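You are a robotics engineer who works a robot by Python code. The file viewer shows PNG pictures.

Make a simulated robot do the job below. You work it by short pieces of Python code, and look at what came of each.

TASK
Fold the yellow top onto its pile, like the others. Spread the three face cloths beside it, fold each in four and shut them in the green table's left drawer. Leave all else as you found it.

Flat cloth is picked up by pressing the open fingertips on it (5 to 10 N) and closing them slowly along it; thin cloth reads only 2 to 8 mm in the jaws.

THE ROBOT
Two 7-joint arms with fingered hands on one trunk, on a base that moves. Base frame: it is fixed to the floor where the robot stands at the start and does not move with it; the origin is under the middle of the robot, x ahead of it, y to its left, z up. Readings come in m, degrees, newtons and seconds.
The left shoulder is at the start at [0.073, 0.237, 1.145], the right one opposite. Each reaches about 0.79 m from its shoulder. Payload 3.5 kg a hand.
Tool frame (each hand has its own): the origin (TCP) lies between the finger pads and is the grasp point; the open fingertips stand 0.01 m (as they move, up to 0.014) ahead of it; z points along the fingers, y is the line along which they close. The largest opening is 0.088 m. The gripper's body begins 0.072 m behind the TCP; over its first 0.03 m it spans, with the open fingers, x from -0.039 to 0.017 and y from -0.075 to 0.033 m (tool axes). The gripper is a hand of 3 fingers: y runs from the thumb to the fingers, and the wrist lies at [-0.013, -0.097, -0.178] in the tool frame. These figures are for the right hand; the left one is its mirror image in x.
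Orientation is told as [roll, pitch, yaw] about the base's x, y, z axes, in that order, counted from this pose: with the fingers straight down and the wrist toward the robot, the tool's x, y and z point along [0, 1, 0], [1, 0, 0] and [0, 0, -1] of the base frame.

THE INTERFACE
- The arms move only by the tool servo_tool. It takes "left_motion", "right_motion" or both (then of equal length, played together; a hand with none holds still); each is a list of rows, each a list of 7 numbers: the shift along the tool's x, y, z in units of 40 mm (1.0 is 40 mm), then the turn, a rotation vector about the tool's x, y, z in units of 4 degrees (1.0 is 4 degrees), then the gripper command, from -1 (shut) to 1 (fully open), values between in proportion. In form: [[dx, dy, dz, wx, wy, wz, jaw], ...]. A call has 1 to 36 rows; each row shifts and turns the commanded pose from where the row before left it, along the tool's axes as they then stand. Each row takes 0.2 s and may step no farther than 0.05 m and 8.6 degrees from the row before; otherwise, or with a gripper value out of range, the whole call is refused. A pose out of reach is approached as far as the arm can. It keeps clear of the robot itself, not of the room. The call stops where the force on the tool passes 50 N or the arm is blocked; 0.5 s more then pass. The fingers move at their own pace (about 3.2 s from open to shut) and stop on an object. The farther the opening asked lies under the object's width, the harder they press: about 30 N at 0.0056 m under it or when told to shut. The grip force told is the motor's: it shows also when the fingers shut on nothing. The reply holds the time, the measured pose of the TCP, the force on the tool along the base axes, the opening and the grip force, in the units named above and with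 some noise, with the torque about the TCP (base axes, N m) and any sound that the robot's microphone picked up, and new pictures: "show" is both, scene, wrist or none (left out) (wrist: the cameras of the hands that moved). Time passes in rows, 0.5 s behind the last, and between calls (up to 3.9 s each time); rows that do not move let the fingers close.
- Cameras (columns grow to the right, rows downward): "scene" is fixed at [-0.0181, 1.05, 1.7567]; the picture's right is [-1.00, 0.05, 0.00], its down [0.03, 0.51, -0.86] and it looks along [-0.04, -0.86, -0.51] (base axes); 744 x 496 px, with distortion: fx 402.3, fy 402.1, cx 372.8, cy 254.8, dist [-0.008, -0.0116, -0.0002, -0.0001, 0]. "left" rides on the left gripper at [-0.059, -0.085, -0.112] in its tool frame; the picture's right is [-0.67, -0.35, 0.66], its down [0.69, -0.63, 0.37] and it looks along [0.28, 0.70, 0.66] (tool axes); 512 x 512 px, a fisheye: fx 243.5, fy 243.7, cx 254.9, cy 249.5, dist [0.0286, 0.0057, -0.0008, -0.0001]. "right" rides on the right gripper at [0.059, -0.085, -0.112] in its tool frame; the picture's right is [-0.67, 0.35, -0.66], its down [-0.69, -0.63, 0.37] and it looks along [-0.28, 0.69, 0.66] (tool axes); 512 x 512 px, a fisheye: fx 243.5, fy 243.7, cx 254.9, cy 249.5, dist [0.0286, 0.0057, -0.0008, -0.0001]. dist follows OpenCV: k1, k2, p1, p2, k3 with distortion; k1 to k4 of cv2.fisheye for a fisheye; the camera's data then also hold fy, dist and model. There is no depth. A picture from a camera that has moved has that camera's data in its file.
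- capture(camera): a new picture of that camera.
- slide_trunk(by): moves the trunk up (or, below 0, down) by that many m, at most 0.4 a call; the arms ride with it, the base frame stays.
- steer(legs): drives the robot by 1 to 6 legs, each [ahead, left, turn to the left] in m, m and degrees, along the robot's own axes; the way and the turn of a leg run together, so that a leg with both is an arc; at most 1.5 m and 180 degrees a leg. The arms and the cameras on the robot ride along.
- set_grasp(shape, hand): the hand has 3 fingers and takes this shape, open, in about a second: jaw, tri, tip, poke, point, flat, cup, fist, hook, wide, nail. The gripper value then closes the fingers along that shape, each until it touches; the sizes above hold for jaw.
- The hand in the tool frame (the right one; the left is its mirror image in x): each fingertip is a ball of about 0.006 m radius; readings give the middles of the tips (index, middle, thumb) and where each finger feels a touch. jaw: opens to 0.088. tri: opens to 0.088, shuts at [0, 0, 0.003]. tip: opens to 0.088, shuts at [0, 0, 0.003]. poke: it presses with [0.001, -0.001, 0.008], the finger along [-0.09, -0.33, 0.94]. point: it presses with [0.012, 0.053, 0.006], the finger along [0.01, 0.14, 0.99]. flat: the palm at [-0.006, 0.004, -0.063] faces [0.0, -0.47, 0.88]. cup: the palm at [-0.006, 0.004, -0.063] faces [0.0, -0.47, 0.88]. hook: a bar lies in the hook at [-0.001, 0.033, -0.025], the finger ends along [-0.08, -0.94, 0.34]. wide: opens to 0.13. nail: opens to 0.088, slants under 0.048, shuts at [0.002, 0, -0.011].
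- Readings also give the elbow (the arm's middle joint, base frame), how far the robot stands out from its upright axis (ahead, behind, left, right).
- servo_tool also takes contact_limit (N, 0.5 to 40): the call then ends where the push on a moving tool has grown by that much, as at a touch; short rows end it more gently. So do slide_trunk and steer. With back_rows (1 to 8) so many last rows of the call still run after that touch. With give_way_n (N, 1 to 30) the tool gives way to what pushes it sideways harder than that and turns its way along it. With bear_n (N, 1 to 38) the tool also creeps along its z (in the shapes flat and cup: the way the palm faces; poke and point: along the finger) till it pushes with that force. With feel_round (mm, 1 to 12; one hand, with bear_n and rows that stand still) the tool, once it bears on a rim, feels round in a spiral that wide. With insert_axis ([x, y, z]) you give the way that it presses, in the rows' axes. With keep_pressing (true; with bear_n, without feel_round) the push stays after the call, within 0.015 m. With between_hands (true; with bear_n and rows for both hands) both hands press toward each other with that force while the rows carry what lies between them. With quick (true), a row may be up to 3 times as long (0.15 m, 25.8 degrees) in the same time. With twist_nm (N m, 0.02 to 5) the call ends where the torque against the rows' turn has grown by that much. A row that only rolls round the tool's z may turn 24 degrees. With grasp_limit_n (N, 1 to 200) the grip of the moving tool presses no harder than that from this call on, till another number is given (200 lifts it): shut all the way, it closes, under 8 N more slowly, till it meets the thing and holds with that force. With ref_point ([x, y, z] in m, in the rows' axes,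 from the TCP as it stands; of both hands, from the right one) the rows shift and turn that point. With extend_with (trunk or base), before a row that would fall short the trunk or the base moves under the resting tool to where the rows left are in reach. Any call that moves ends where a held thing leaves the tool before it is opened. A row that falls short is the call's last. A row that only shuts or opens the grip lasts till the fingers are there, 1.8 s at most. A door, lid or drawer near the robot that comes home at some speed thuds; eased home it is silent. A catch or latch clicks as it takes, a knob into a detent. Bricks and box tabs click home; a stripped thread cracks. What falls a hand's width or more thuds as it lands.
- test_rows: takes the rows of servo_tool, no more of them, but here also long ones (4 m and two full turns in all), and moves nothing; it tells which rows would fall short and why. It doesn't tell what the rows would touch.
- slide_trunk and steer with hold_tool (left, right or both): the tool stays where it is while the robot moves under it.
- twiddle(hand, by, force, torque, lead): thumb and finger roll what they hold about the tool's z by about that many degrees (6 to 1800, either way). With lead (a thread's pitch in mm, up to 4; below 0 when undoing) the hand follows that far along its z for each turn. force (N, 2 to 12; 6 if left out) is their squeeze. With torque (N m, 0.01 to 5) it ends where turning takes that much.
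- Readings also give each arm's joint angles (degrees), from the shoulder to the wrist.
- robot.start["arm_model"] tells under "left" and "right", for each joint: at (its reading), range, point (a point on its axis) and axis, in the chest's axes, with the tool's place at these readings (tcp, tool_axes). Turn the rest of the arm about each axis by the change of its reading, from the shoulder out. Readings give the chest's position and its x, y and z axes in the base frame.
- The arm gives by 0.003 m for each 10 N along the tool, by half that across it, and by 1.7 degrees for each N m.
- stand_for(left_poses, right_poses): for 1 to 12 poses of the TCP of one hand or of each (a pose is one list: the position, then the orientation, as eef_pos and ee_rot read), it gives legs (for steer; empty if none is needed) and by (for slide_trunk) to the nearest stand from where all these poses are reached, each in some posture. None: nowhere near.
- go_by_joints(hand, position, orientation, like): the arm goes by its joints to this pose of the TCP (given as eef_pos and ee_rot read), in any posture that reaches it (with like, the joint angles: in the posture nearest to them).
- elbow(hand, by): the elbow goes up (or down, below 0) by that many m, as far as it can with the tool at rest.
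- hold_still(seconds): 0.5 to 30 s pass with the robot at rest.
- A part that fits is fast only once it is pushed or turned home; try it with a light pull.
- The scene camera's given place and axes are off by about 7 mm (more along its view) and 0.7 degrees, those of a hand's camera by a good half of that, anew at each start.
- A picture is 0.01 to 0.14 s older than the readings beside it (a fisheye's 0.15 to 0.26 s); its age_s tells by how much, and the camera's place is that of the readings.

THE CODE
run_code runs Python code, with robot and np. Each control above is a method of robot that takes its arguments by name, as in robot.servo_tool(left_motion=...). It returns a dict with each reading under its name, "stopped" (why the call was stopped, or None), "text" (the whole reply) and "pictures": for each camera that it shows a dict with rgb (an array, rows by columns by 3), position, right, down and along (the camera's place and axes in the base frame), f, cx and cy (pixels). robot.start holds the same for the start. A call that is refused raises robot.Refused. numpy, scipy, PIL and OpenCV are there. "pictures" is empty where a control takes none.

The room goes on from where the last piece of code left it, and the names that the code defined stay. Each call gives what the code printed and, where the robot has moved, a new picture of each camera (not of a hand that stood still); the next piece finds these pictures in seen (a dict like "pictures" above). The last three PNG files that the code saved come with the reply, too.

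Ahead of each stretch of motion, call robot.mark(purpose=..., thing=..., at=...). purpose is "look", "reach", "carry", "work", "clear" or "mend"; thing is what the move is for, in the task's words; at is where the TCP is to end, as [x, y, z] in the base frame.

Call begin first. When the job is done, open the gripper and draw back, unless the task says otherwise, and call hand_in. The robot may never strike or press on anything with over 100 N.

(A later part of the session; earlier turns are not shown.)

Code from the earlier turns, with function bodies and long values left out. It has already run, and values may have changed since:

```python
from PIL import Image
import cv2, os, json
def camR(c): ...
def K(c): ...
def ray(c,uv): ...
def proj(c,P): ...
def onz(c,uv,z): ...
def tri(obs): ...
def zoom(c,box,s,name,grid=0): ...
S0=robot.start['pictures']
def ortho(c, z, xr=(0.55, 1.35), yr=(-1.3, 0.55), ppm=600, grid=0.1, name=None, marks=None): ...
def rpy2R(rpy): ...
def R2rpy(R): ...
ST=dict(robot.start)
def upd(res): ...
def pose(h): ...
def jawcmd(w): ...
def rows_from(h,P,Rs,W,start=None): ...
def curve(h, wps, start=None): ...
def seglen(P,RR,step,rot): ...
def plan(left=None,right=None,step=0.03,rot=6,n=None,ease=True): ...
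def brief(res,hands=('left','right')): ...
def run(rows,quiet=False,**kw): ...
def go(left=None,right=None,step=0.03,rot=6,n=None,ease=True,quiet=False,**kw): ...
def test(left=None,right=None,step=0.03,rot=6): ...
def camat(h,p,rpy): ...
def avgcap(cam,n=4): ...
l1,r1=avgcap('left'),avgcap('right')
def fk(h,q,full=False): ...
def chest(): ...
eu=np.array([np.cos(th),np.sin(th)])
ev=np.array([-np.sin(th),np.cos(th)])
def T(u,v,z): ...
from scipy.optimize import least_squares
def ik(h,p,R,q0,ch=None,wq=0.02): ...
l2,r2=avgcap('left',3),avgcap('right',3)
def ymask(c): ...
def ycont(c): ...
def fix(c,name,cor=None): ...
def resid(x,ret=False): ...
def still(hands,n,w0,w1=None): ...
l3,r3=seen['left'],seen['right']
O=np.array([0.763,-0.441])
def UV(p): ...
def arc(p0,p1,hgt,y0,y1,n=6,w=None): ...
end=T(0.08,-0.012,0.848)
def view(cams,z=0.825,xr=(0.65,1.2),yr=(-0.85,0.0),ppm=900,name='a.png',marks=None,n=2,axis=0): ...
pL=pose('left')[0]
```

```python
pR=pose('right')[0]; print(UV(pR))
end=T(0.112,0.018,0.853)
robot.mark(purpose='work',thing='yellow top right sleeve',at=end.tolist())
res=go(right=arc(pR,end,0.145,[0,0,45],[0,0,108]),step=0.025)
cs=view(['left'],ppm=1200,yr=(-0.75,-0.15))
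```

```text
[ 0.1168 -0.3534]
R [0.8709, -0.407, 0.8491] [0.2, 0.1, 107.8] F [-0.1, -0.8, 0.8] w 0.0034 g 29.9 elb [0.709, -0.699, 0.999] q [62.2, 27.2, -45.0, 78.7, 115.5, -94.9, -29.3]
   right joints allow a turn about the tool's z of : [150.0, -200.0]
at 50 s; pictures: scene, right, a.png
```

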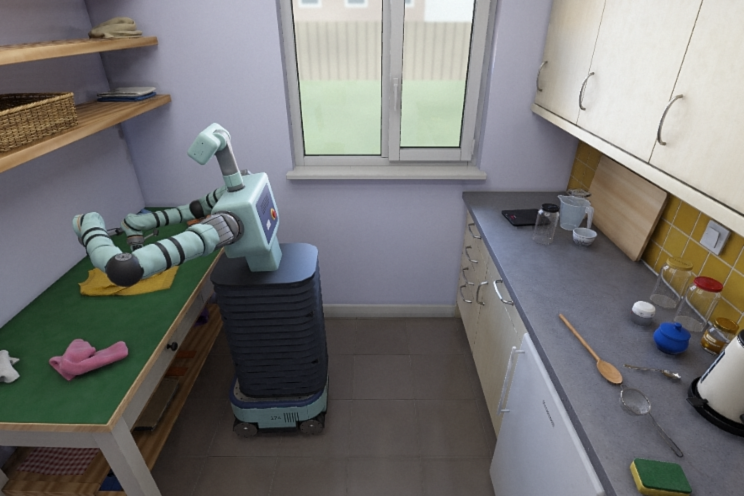

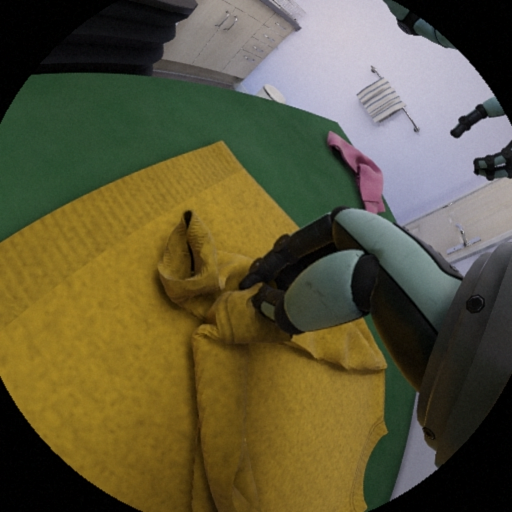

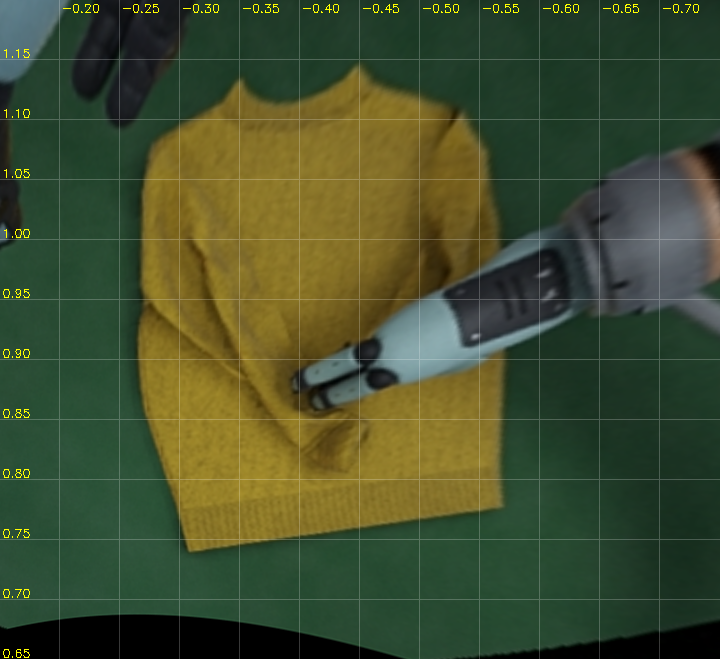

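```python
pR=pose('right')[0]
robot.mark(purpose='clear',thing='yellow top right sleeve',at=(pR+[0,0,0.05]).tolist())
run(still(['right'],5,0.004,0.04),quiet=True)
A=T(0.045,0.125,0.92); B=T(0.285,0.125,0.93)
Lw=[([0.93,-0.2,1.02],[0,0,-45]),(B,[0,0,-55],0.035)]; Rw=[(pR+[-0.012,0.015,0.045],None),(A,[0,0,98],0.03)]
t=test(left=Lw,right=Rw)
if 'every row' in t['text']:
    robot.mark(purpose='reach',thing='yellow top left side',at=A.tolist())
    go(left=Lw,right=Rw,step=0.02)
    cs=view(['left','right'],ppm=1300,yr=(-0.65,-0.2),axis=1)
```

```text
8 every row is in reach
left fingertips at the last pose, as now bent (base frame): [[1.039, -0.301, 0.927], [1.051, -0.293, 0.927], [1.013, -0.255, 0.928]]
right fingertips at the last pose, as now bent (base frame): [[0.781, -0.287, 0.917], [0.795, -0.285, 0.916], [0.794, -0.338, 0.917]]
L [1.029, -0.2772, 0.9302] [0.2, 0.0, -54.5] F [-1.5, 1.8, 1.4] w 0.036 g 0.2 elb [0.73, -0.049, 1.092] q [76.7, 41.0, -52.8, 65.0, 106.2, -71.3, -2.2]
R [0.7903, -0.3113, 0.9201] [0.0, -0.3, 98.4] F [-0.8, -1.3, 0.5] w 0.0303 g 0.1 elb [0.727, -0.67, 1.024] q [69.3, 23.8, -51.7, 98.7, 103.8, -86.7, 4.4]
   left joints allow a turn about the tool's z of : [30.0, -130.0]
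   right joints allow a turn about the tool's z of : [110.0, -90.0]
at 56 s; pictures: scene, right, left, a.png
```

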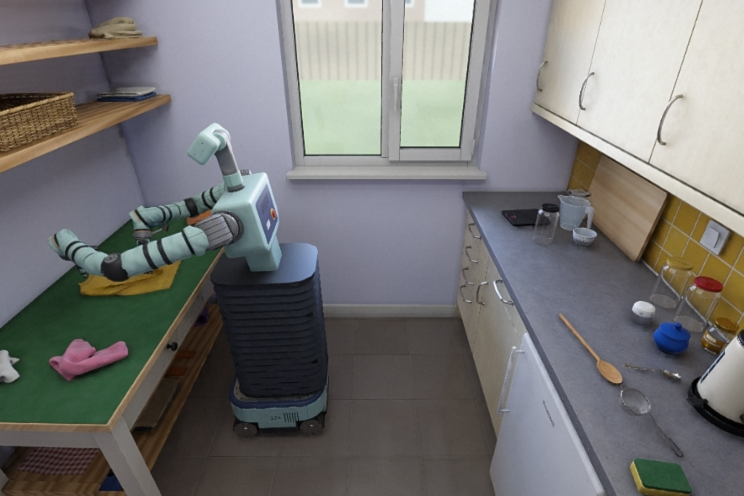

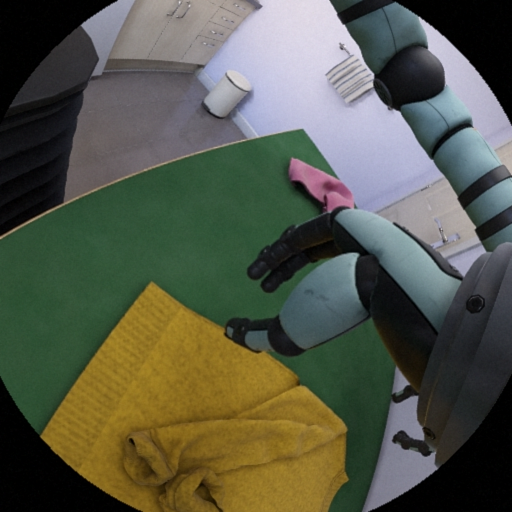

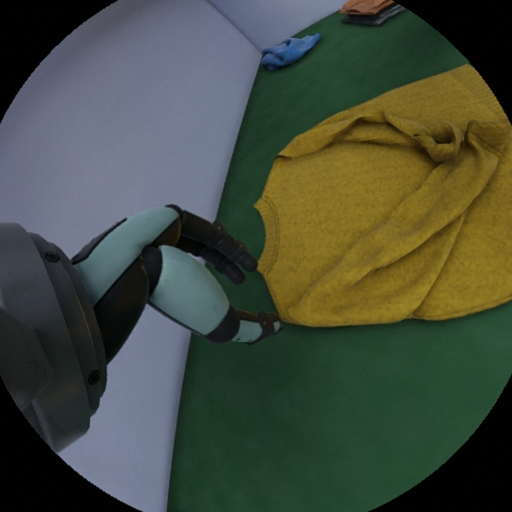

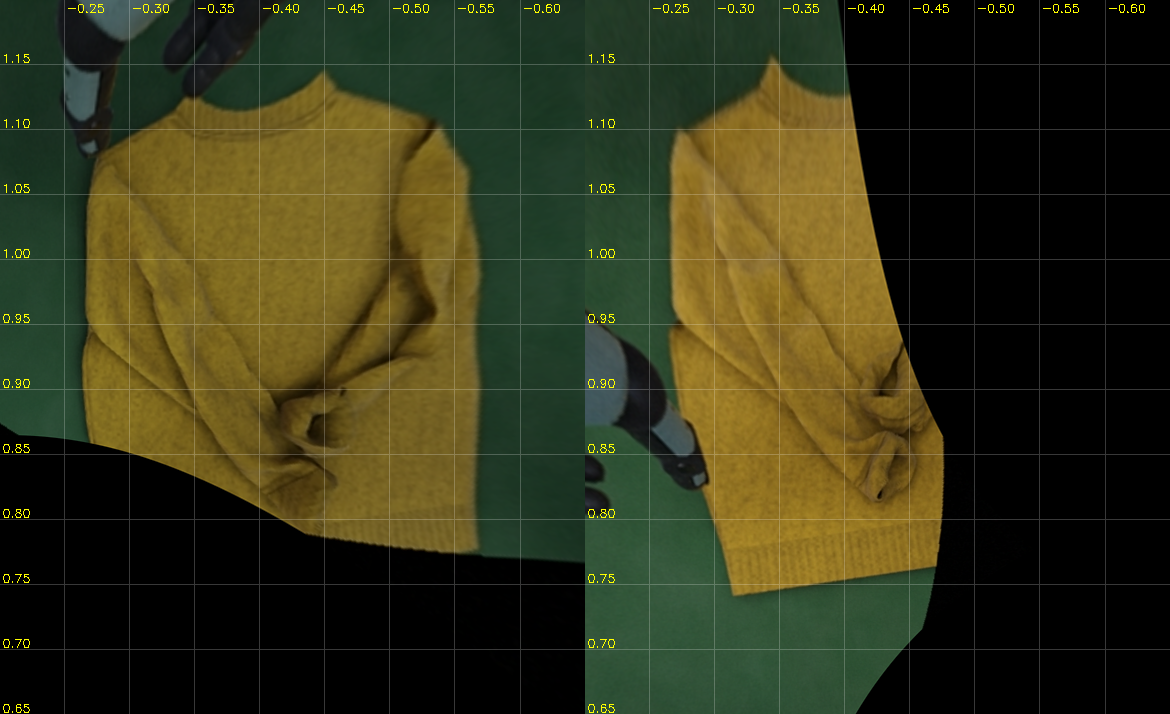

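```python
ims=[]
for h in ('left','right'):
    c=avgcap(h,3); p,R=pose(h); tips=np.array(ST[h+'_fingertips'])@R.T+p
    box=(205,240,305,360); a=np.array(Image.fromarray(c['rgb']).crop(box).resize((600,720),Image.BICUBIC)); a=np.clip(a.astype(float)*1.8,0,255).astype(np.uint8)
    for cc,col in ((c,(255,0,0)),(fix(c,h),(0,255,255))):
        for t,uv in zip(tips,proj(cc,tips)):
            rad=0.006/np.linalg.norm(t-cc['position'])*243.5*6
            cv2.circle(a,(int((uv[0]-box[0]+.5)*6),int((uv[1]-box[1]+.5)*6)),int(rad),col,1)
    ims.append(a)
Image.fromarray(np.hstack(ims)).save('a.png')
```

```text
at 56 s; pictures: a.png
```

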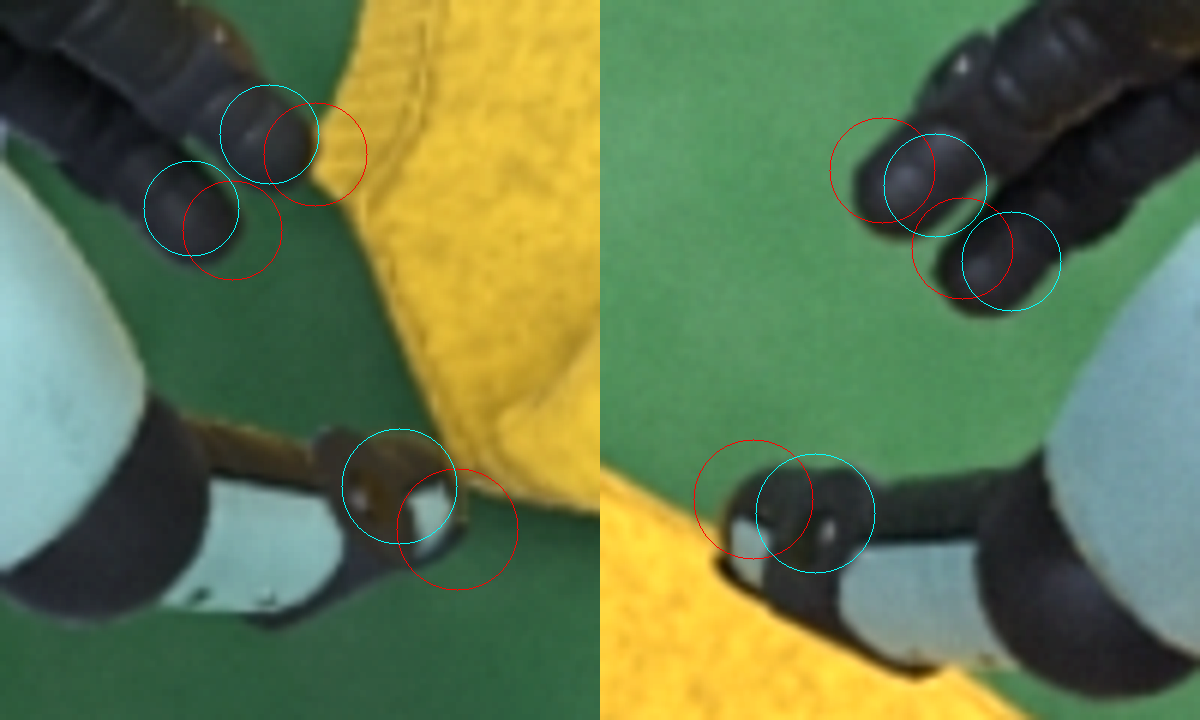

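```python
tipo={'left':[(268,140),(193,215),(408,492)],'right':[(305,188),(385,265),(185,522)]}
tipd={}
for h in tipo:
    c=avgcap(h,1); p,R=pose(h)
    ft=np.mean([ST[h+'_fingertips']],0); tipd[h]=(c,ft@R.T+p,np.array(tipo[h])/6-.5+[205,240])
views=[('left',l1),('left',l2),('right',r1),('right',r2),('scene',S0['scene']),('left',S0['left']),('left',l3),('right',r3)]
cts=[ycont(c) for n,c in views]
for i,((n,c),ct) in enumerate(zip(views,cts)):
    if n!='scene':
        d=ray(c,ct); cts[i]=ct[(d[:,2]<-0.45)]
print([len(c) for c in cts])
ref_i=0
cts[0]=ycont(l1)
def resid2(x):
    r_=resid(np.r_[x,0.8245]); cor={'left':x[:6],'right':x[6:12]}
    e=[((proj(fix(c,h,cor),P)-uv)/1.2).ravel() for h,(c,P,uv) in tipd.items()]
    return np.r_[r_,np.concatenate(e)]
keep=[i for i,c in enumerate(cts) if len(c)>10]; views=[views[i] for i in keep]; cts=[cts[i] for i in keep]
sol=least_squares(resid2,np.zeros(18),loss='soft_l1',x_scale=0.003)
print(sol.x.round(4),np.round(resid(np.r_[sol.x,.8245],True)[1],4),resid2(sol.x)[-12:].round(1))
COR={'left':sol.x[:6],'right':sol.x[6:12],'scene':sol.x[12:18]}; ZT=0.8245
cs=view(['left','right'],ppm=1300,yr=(-0.62,-0.2),axis=1,marks=[T(u,v,0) for u in (0,0.045,0.18,0.285,0.36) for v in (-0.135,-0.078,0,0.078,0.135)])
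```

```text
[583, 433, 322, 440, 244, 0, 219, 241]
[ 0.0048  0.0013 -0.0099  0.003   0.0022  0.0004 -0.0023 -0.004  -0.0023 -0.0079 -0.0024  0.0003  0.0016 -0.001  -0.0085  0.0012 -0.004   0.0022] [0.0006 0.0058 0.0023 0.0017 0.0007 0.0015] [ 0.6  0.4  0.3 -0.  -1.4  0.   0.3  0.5 -0.   0.3 -0.1 -0.4]
at 56 s; pictures: a.png
```

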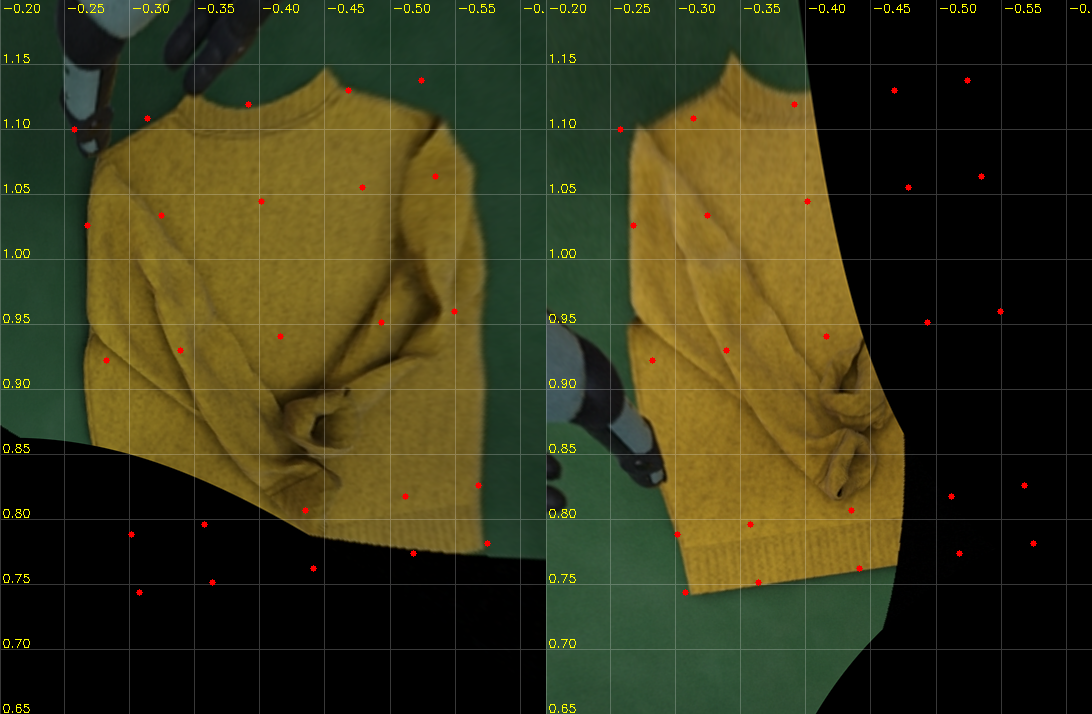

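```python
def pinch(hands,w0,bear=7,npress=6,nclose=8,shift=None):
    rows={}
    for h in hands:
        w=w0[h] if isinstance(w0,dict) else w0
        rows[h]=[[0,0,0,0,0,0,jawcmd(w)]]*npress
    r1_=run(rows,bear_n=bear,quiet=True)
    print('pressed',[(h,r1_[h+'_eef_pos'][2],r1_[h+'_ft_force'][2]) for h in hands])
    for h in hands:
        w=w0[h] if isinstance(w0,dict) else w0
        sy=0 if not shift else shift.get(h,0)
        rows[h]=[[0,sy/nclose/0.04,0,0,0,0,jawcmd(x)] for x in np.linspace(w,0,nclose+1)[1:]]+[[0,0,0,0,0,0,-1]]*2
    return run(rows,bear_n=bear)
A=T(0.045,0.126,0.836); B=T(0.278,0.127,0.838)
robot.mark(purpose='reach',thing='yellow top left side',at=A.tolist())
go(left=[(B,[0,0,-62])],right=[(A,[0,0,100])],step=0.018)
res=pinch(['left','right'],{'left':0.035,'right':0.03},bear=8,npress=7)
```

```text
L [1.0201, -0.2759, 0.8381] [0.3, 0.1, -62.1] F [-0.6, 1.2, 2.6] w 0.036 g 0.1 elb [0.721, -0.066, 1.043] q [69.0, 34.8, -51.0, 56.7, 105.9, -67.1, -20.9]
R [0.7903, -0.3105, 0.836] [0.1, 0.4, 100.0] F [0.2, 0.0, 1.1] w 0.0303 g 0.0 elb [0.701, -0.663, 0.975] q [60.3, 19.7, -53.8, 92.3, 95.7, -82.8, -6.7]
   left joints allow a turn about the tool's z of : [20.0, -140.0]
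   right joints allow a turn about the tool's z of : [110.0, -230.0]
pressed [('left', 0.8346, 8.1), ('right', 0.8328, 6.3)]
L [1.02, -0.2773, 0.834] [0.0, -0.2, -62.2] F [-0.6, 0.6, 10.2] w 0.0037 g 30.3 elb [0.722, -0.07, 1.04] q [68.8, 33.7, -50.4, 54.8, 106.3, -66.9, -22.5]
R [0.7895, -0.3099, 0.8307] [0.0, 0.2, 100.0] F [0.1, 0.5, 9.3] w 0.0037 g 29.4 elb [0.699, -0.662, 0.972] q [59.7, 19.4, -54.0, 91.5, 95.2, -82.1, -7.9]
   left_mean force : [-0.74, 0.17, 7.92]
   right_mean force : [0.27, -0.55, 7.46]
   right_touch : [[0.0076, 0.0048, 0.0081], None, None]
   left joints allow a turn about the tool's z of : [20.0, -140.0]
   right joints allow a turn about the tool's z of : [110.0, -220.0]
at 64 s; pictures: scene, right, left
```

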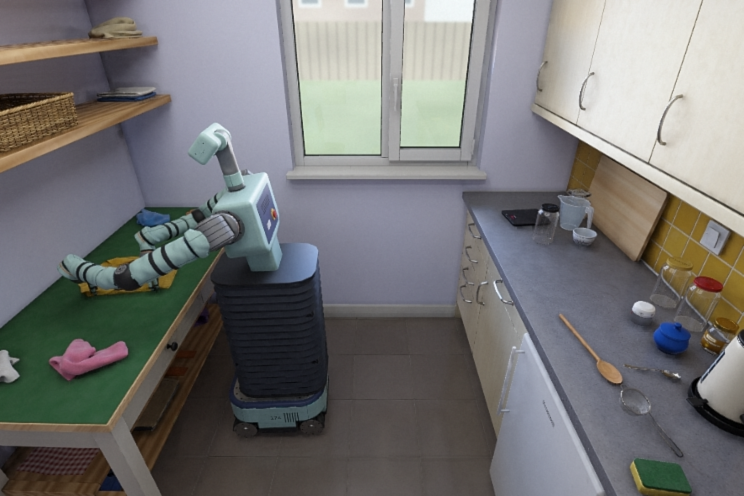

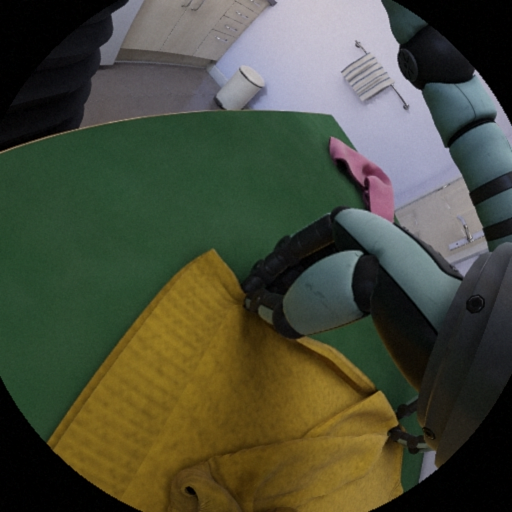

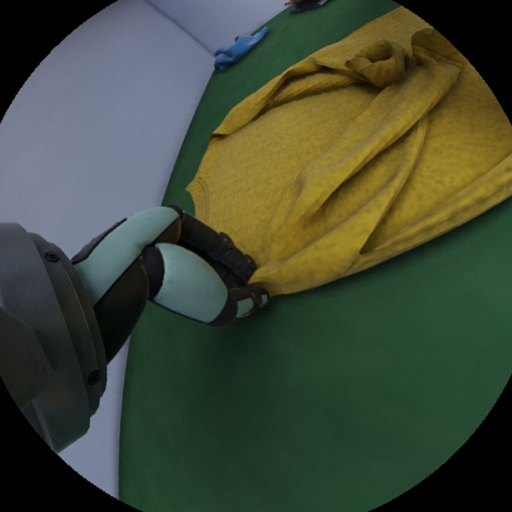

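```python
robot.mark(purpose='work',thing='yellow top left side',at=T(0.045,0.05,0.845).tolist())
res=go(left=[(T(0.279,0.118,0.862),),(T(0.28,0.09,0.882),)],right=[(T(0.044,0.118,0.858),),(T(0.043,0.09,0.877),)],step=0.012)
```

```text
L [1.028, -0.3128, 0.8785] [-0.1, 0.1, -62.3] F [-1.6, 2.1, 1.2] w 0.001 g 30.0 elb [0.735, -0.089, 1.064] q [74.5, 31.9, -51.3, 55.2, 106.1, -70.3, -15.2]
R [0.7932, -0.3466, 0.8742] [0.0, 0.4, 100.0] F [0.0, 2.0, 0.3] w 0.0031 g 30.2 elb [0.708, -0.698, 0.996] q [62.2, 27.1, -51.7, 99.6, 102.3, -85.7, -3.5]
   left joints allow a turn about the tool's z of : [20.0, -130.0]
   right joints allow a turn about the tool's z of : [110.0, -230.0]
at 66 s; pictures: scene, right, left
```

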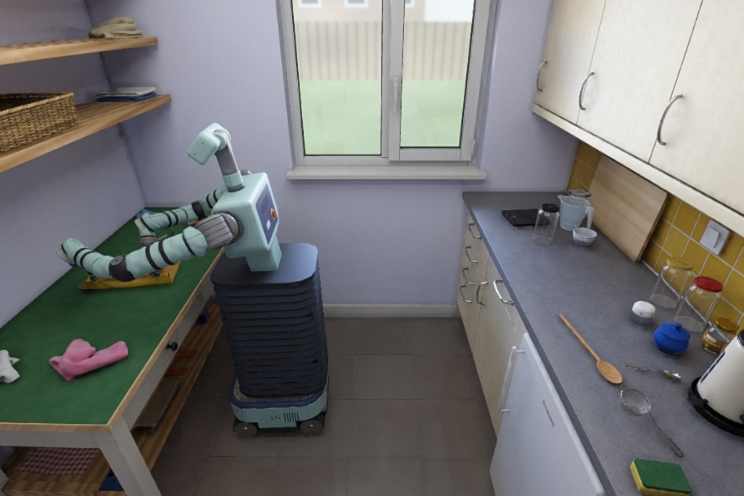

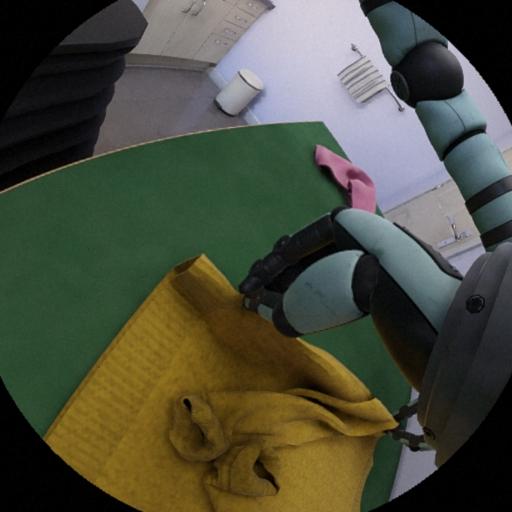

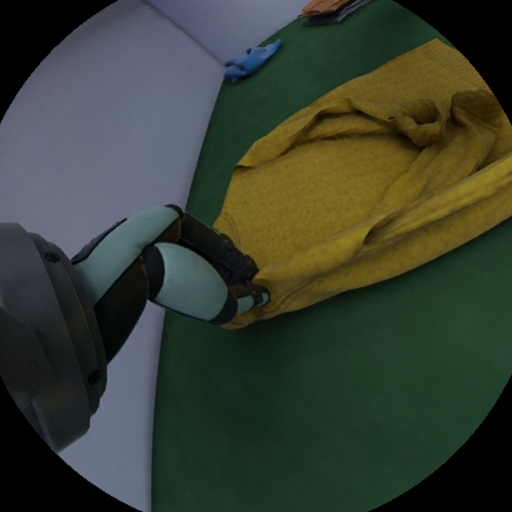

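```python
res=go(left=[(T(0.281,0.06,0.876),),(T(0.281,0.04,0.853),)],right=[(T(0.042,0.056,0.87),),(T(0.042,0.034,0.845),)],step=0.012)
marks=[T(u,v,0) for u in (0,0.09,0.18,0.27,0.36) for v in (-0.08,0.08)]
cs=view(['left','right','scene'],ppm=1100,yr=(-0.62,-0.22),axis=1,marks=marks,z=0.83)
```

```text
L [1.0363, -0.3622, 0.8525] [-0.1, 0.1, -62.2] F [-1.7, 0.3, 2.5] w 0.001 g 30.1 elb [0.742, -0.143, 1.058] q [76.9, 21.7, -51.8, 43.0, 103.1, -66.5, -19.4]
R [0.7998, -0.4012, 0.8444] [0.0, 0.4, 100.0] F [0.7, 0.1, 1.3] w 0.0031 g 29.5 elb [0.684, -0.74, 0.983] q [55.7, 33.9, -49.7, 101.5, 103.8, -84.6, -11.6]
   left joints allow a turn about the tool's z of : [10.0, -110.0]
   right joints allow a turn about the tool's z of : [130.0, -230.0]
at 69 s; pictures: scene, right, left, a.png
```

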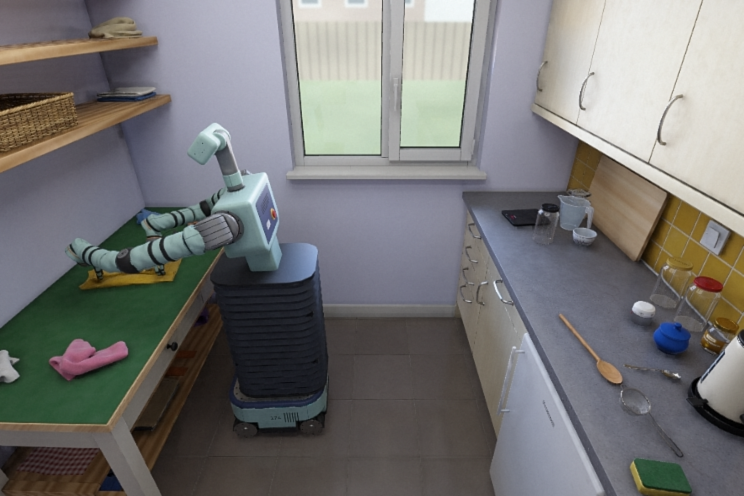

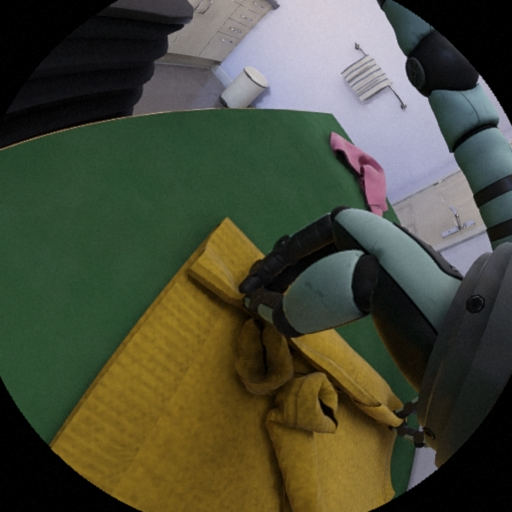

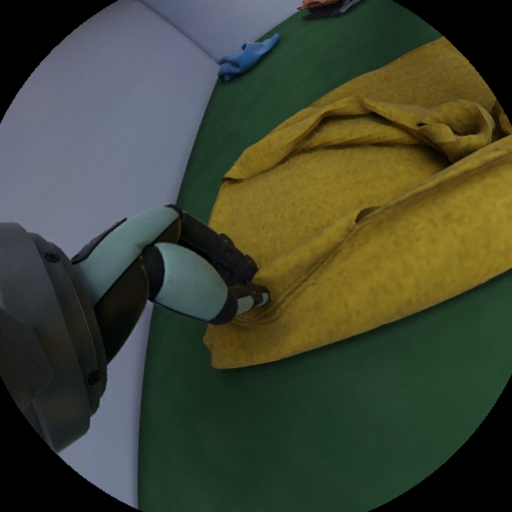

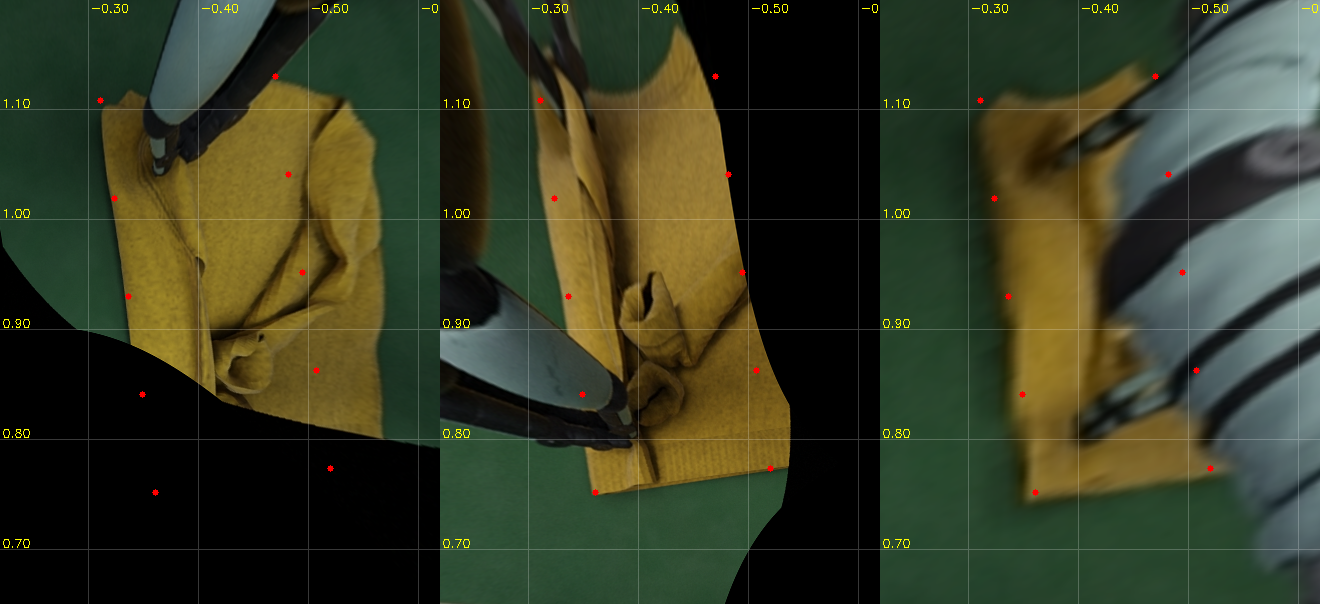

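```python
go(left=[(T(0.281,0.033,0.85),None,0.0)],right=[(T(0.042,0.027,0.843),None,0.0)],n=2,quiet=True)
robot.mark(purpose='clear',thing='yellow top left side',at=T(0.042,0.02,0.9).tolist())
go(left=[(T(0.281,0.028,0.853),None,0.028)],right=[(T(0.042,0.022,0.846),None,0.025)],n=5,quiet=True)
Lw=[(T(0.281,0.026,0.90),None),(T(0.15,0.05,0.96),[0,0,-70]),(T(0.045,-0.10,0.93),[0,0,-82],0.03)]
Rw=[(T(0.042,0.015,0.895),None),(T(0.12,-0.16,0.96),[0,0,75]),(T(0.278,-0.13,0.93),[0,0,62],0.035)]
t=test(left=Lw+[(T(0.045,-0.126,0.835),),(T(0.045,-0.03,0.86),)],right=Rw+[(T(0.278,-0.13,0.835),),(T(0.278,-0.035,0.86),)])
if 'every row' in t['text']:
    robot.mark(purpose='reach',thing='yellow top right side',at=T(0.045,-0.126,0.84).tolist())
    go(left=Lw,right=Rw,step=0.022)
    marks=[T(u,v,0) for u in (0,0.045,0.18,0.28,0.36) for v in (-0.135,-0.08,0.08)]
    cs=view(['left','right'],ppm=1300,yr=(-0.65,-0.25),axis=1,marks=marks,z=0.827)
```

```text
25 every row is in reach
left fingertips at the last pose, as now bent (base frame): [[0.81, -0.485, 0.856], [0.824, -0.483, 0.855], [0.809, -0.445, 0.856]]
right fingertips at the last pose, as now bent (base frame): [[1.048, -0.42, 0.858], [1.06, -0.426, 0.858], [1.034, -0.455, 0.858]]
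L [0.8218, -0.5337, 0.9293] [0.0, -0.1, -81.9] F [-1.6, 2.0, 1.1] w 0.0282 g 0.1 elb [0.748, -0.158, 1.077] q [82.0, 20.8, -63.0, 90.1, 94.7, -71.7, 19.7]
R [1.0568, -0.5326, 0.9295] [0.2, -0.3, 61.9] F [-1.2, 0.5, 0.1] w 0.0337 g 0.1 elb [0.742, -0.701, 1.084] q [77.4, 32.2, -38.9, 45.4, 108.2, -83.3, -19.9]
   left joints allow a turn about the tool's z of : [80.0, -100.0]
   right joints allow a turn about the tool's z of : [130.0, -10.0]
at 78 s; pictures: scene, right, left, a.png
```

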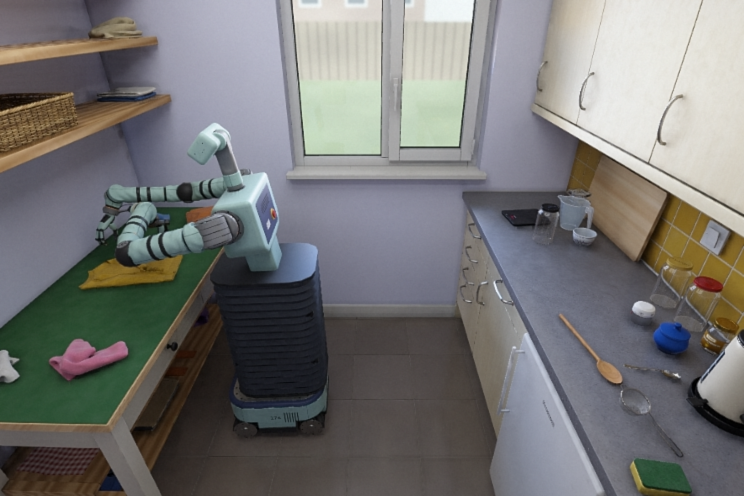

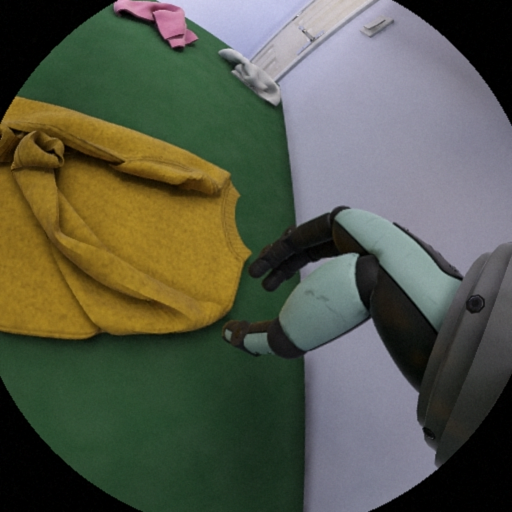

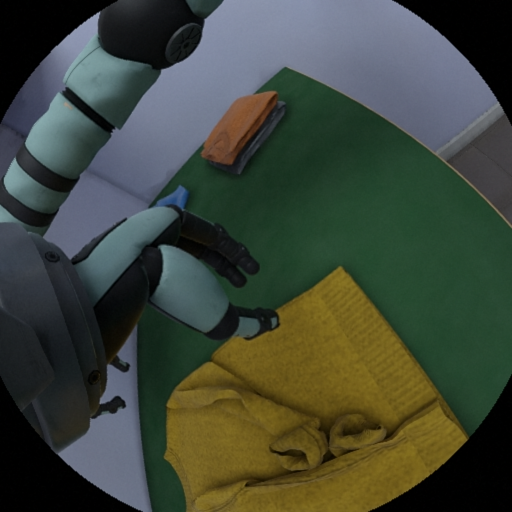

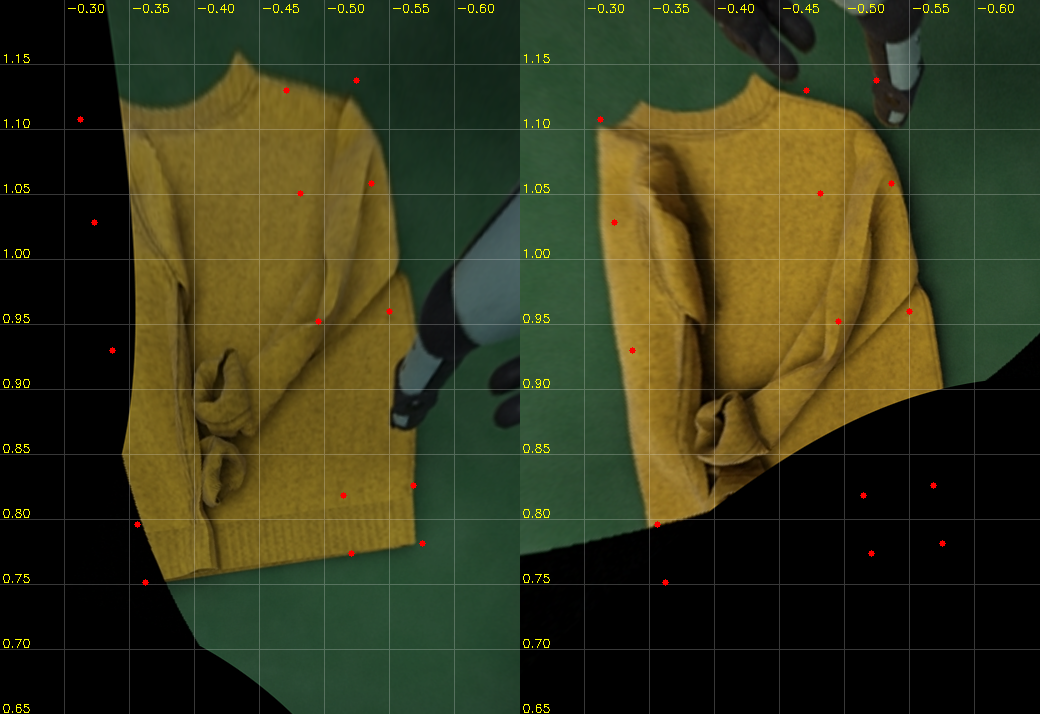

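```python
A=T(0.045,-0.127,0.835); B=T(0.28,-0.131,0.837)
robot.mark(purpose='reach',thing='yellow top right side',at=A.tolist())
go(left=[(A,[0,0,-84])],right=[(B,[0,0,63])],step=0.018,quiet=True)
res=pinch(['left','right'],{'left':0.03,'right':0.035},bear=8,npress=6)
robot.mark(purpose='work',thing='yellow top right side',at=T(0.045,-0.025,0.845).tolist())
res=go(right=[(T(0.281,-0.12,0.862),),(T(0.282,-0.088,0.884),)],left=[(T(0.044,-0.118,0.858),),(T(0.043,-0.088,0.878),)],step=0.012)
```

```text
pressed [('left', 0.8323, 8.3), ('right', 0.8348, 7.9)]
L [0.8257, -0.5588, 0.8314] [0.0, 0.0, -83.8] F [2.2, 1.1, 10.4] w 0.0014 g 29.7 elb [0.727, -0.192, 1.0221] q [73.9, 11.5, -66.7, 76.1, 86.9, -63.0, 6.3]
R [1.0576, -0.5303, 0.8336] [-0.3, 0.0, 63.0] F [-0.1, 1.5, 8.2] w 0.0065 g 29.9 elb [0.74, -0.664, 1.054] q [74.2, 23.5, -37.0, 29.1, 104.0, -74.3, -37.9]
   left_mean force : [0.48, 1.31, 7.56]
   left_touch : [[-0.0082, 0.0076, 0.0103], None, None]
   right_mean force : [0.16, 2.21, 7.5]
   left joints allow a turn about the tool's z of : [50.0, -90.0]
   right joints allow a turn about the tool's z of : [110.0, 0.0]
L [0.8176, -0.5228, 0.8751] [0.0, 0.2, -83.8] F [-0.2, -0.8, 0.9] w 0.0 g 30.1 elb [0.737, -0.149, 1.044] q [75.7, 20.5, -65.2, 89.5, 90.2, -67.9, 13.7]
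R [1.0545, -0.4909, 0.8787] [-0.3, 0.3, 62.9] F [-1.0, -0.5, 0.4] w 0.0065 g 29.8 elb [0.743, -0.667, 1.063] q [75.8, 24.7, -38.9, 40.3, 101.8, -77.3, -24.1]
   left joints allow a turn about the tool's z of : [80.0, -110.0]
   right joints allow a turn about the tool's z of : [120.0, -10.0]
at 89 s; pictures: scene, right, left
```

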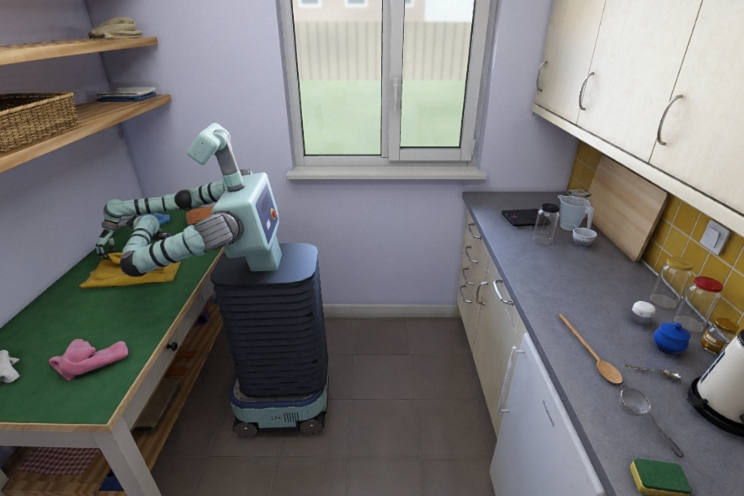

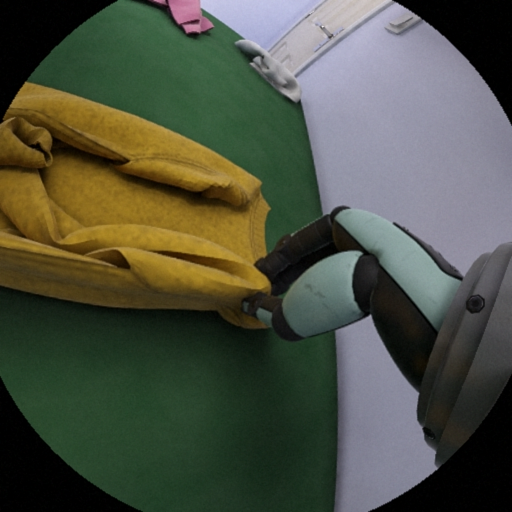

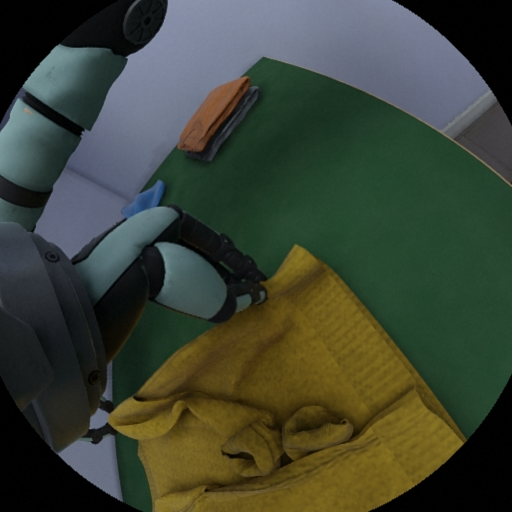

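```python
res=go(right=[(T(0.283,-0.055,0.878),),(T(0.283,-0.028,0.854),)],left=[(T(0.042,-0.052,0.87),),(T(0.042,-0.022,0.844),)],step=0.012)
marks=[T(u,v,0) for u in (0,0.09,0.18,0.27,0.36) for v in (-0.08,0.08)]
cs=view(['left','right'],ppm=1100,yr=(-0.62,-0.22),axis=1,marks=marks,z=0.83)
```

```text
L [0.8081, -0.4577, 0.8432] [0.0, 0.2, -83.9] F [0.7, 0.7, 1.7] w 0.0 g 29.9 elb [0.719, -0.087, 1.023] q [68.0, 30.5, -65.4, 99.2, 88.0, -65.6, 10.4]
R [1.0481, -0.4283, 0.8541] [-0.3, 0.3, 62.9] F [-0.3, 0.8, 1.7] w 0.0065 g 30.5 elb [0.743, -0.622, 1.058] q [77.5, 16.4, -40.6, 34.3, 96.9, -71.1, -24.4]
   left joints allow a turn about the tool's z of : [100.0, -110.0]
   right joints allow a turn about the tool's z of : [110.0, 0.0]
at 93 s; pictures: scene, right, left, a.png
```

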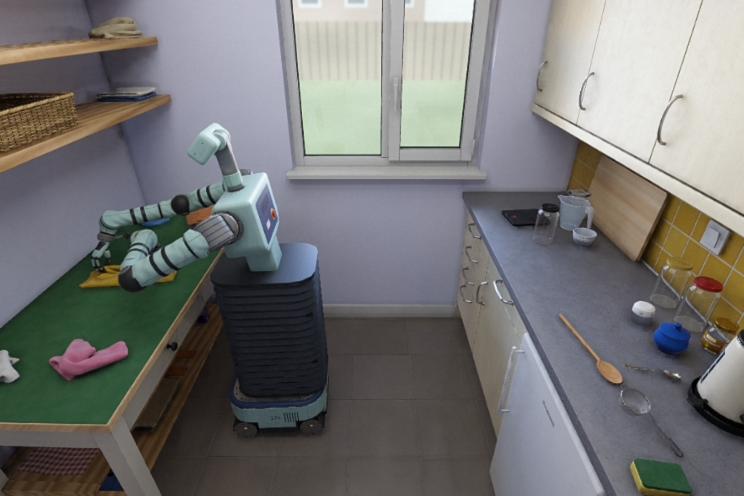

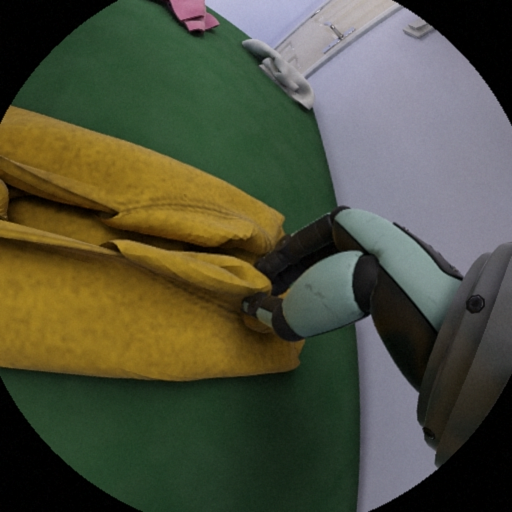

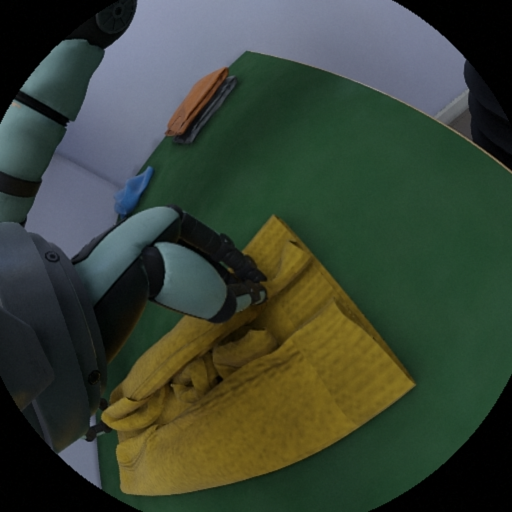

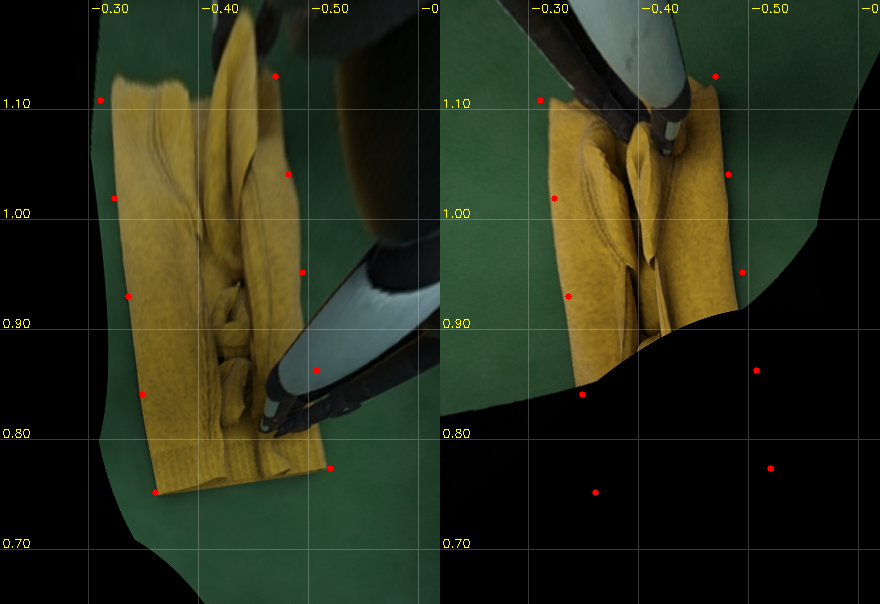

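```python
robot.mark(purpose='clear',thing='yellow top right side',at=T(0.042,-0.02,0.9).tolist())
go(right=[(T(0.283,-0.024,0.856),None,0.03)],left=[(T(0.042,-0.018,0.847),None,0.025)],n=5,quiet=True)
Lw=[(T(0.042,-0.012,0.90),None),(T(0.022,0.075,0.925),[0,0,-72],0.035)]
Rw=[(T(0.283,-0.024,0.91),None),(T(0.03,-0.085,0.925),[0,0,88],0.035)]
t=test(left=Lw+[(T(0.022,0.072,0.835),),(T(-0.06,0.072,0.85),),(T(0.1,0.072,0.98),),(T(0.26,0.072,0.86),[0,0,-60])],right=Rw+[(T(0.022,-0.072,0.835),),(T(-0.06,-0.072,0.85),),(T(0.1,-0.072,0.98),),(T(0.26,-0.072,0.86),[0,0,70])])
robot.mark(purpose='reach',thing='yellow top hem',at=T(0.022,0.072,0.84).tolist())
go(left=Lw,right=Rw,step=0.022)
marks=[T(u,v,0) for u in (0,0.022,0.18,0.36) for v in (-0.08,0.08)]
cs=view(['left','right'],ppm=1300,yr=(-0.6,-0.25),axis=1,marks=marks,z=0.827)
```

```text
38 every row is in reach
left fingertips at the last pose, as now bent (base frame): [[1.015, -0.352, 0.858], [1.028, -0.346, 0.857], [1.001, -0.317, 0.858]]
right fingertips at the last pose, as now bent (base frame): [[1.033, -0.455, 0.858], [1.047, -0.46, 0.858], [1.023, -0.497, 0.858]]
L [0.7747, -0.3639, 0.9251] [0.2, -0.1, -72.5] F [-0.1, 0.1, 0.7] w 0.033 g 0.0 elb [0.694, 0.013, 1.083] q [69.5, 53.0, -60.2, 125.2, 90.1, -69.5, 32.1]
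R [0.8042, -0.5215, 0.9258] [0.1, -0.1, 87.8] F [-0.1, -0.1, 0.7] w 0.0337 g 0.1 elb [0.643, -0.842, 1.038] q [51.5, 56.5, -36.4, 115.7, 116.5, -86.4, -4.0]
   left joints allow a turn about the tool's z of : [110.0, -80.0]
   right joints allow a turn about the tool's z of : [110.0, -80.0]
at 99 s; pictures: scene, right, left, a.png
```

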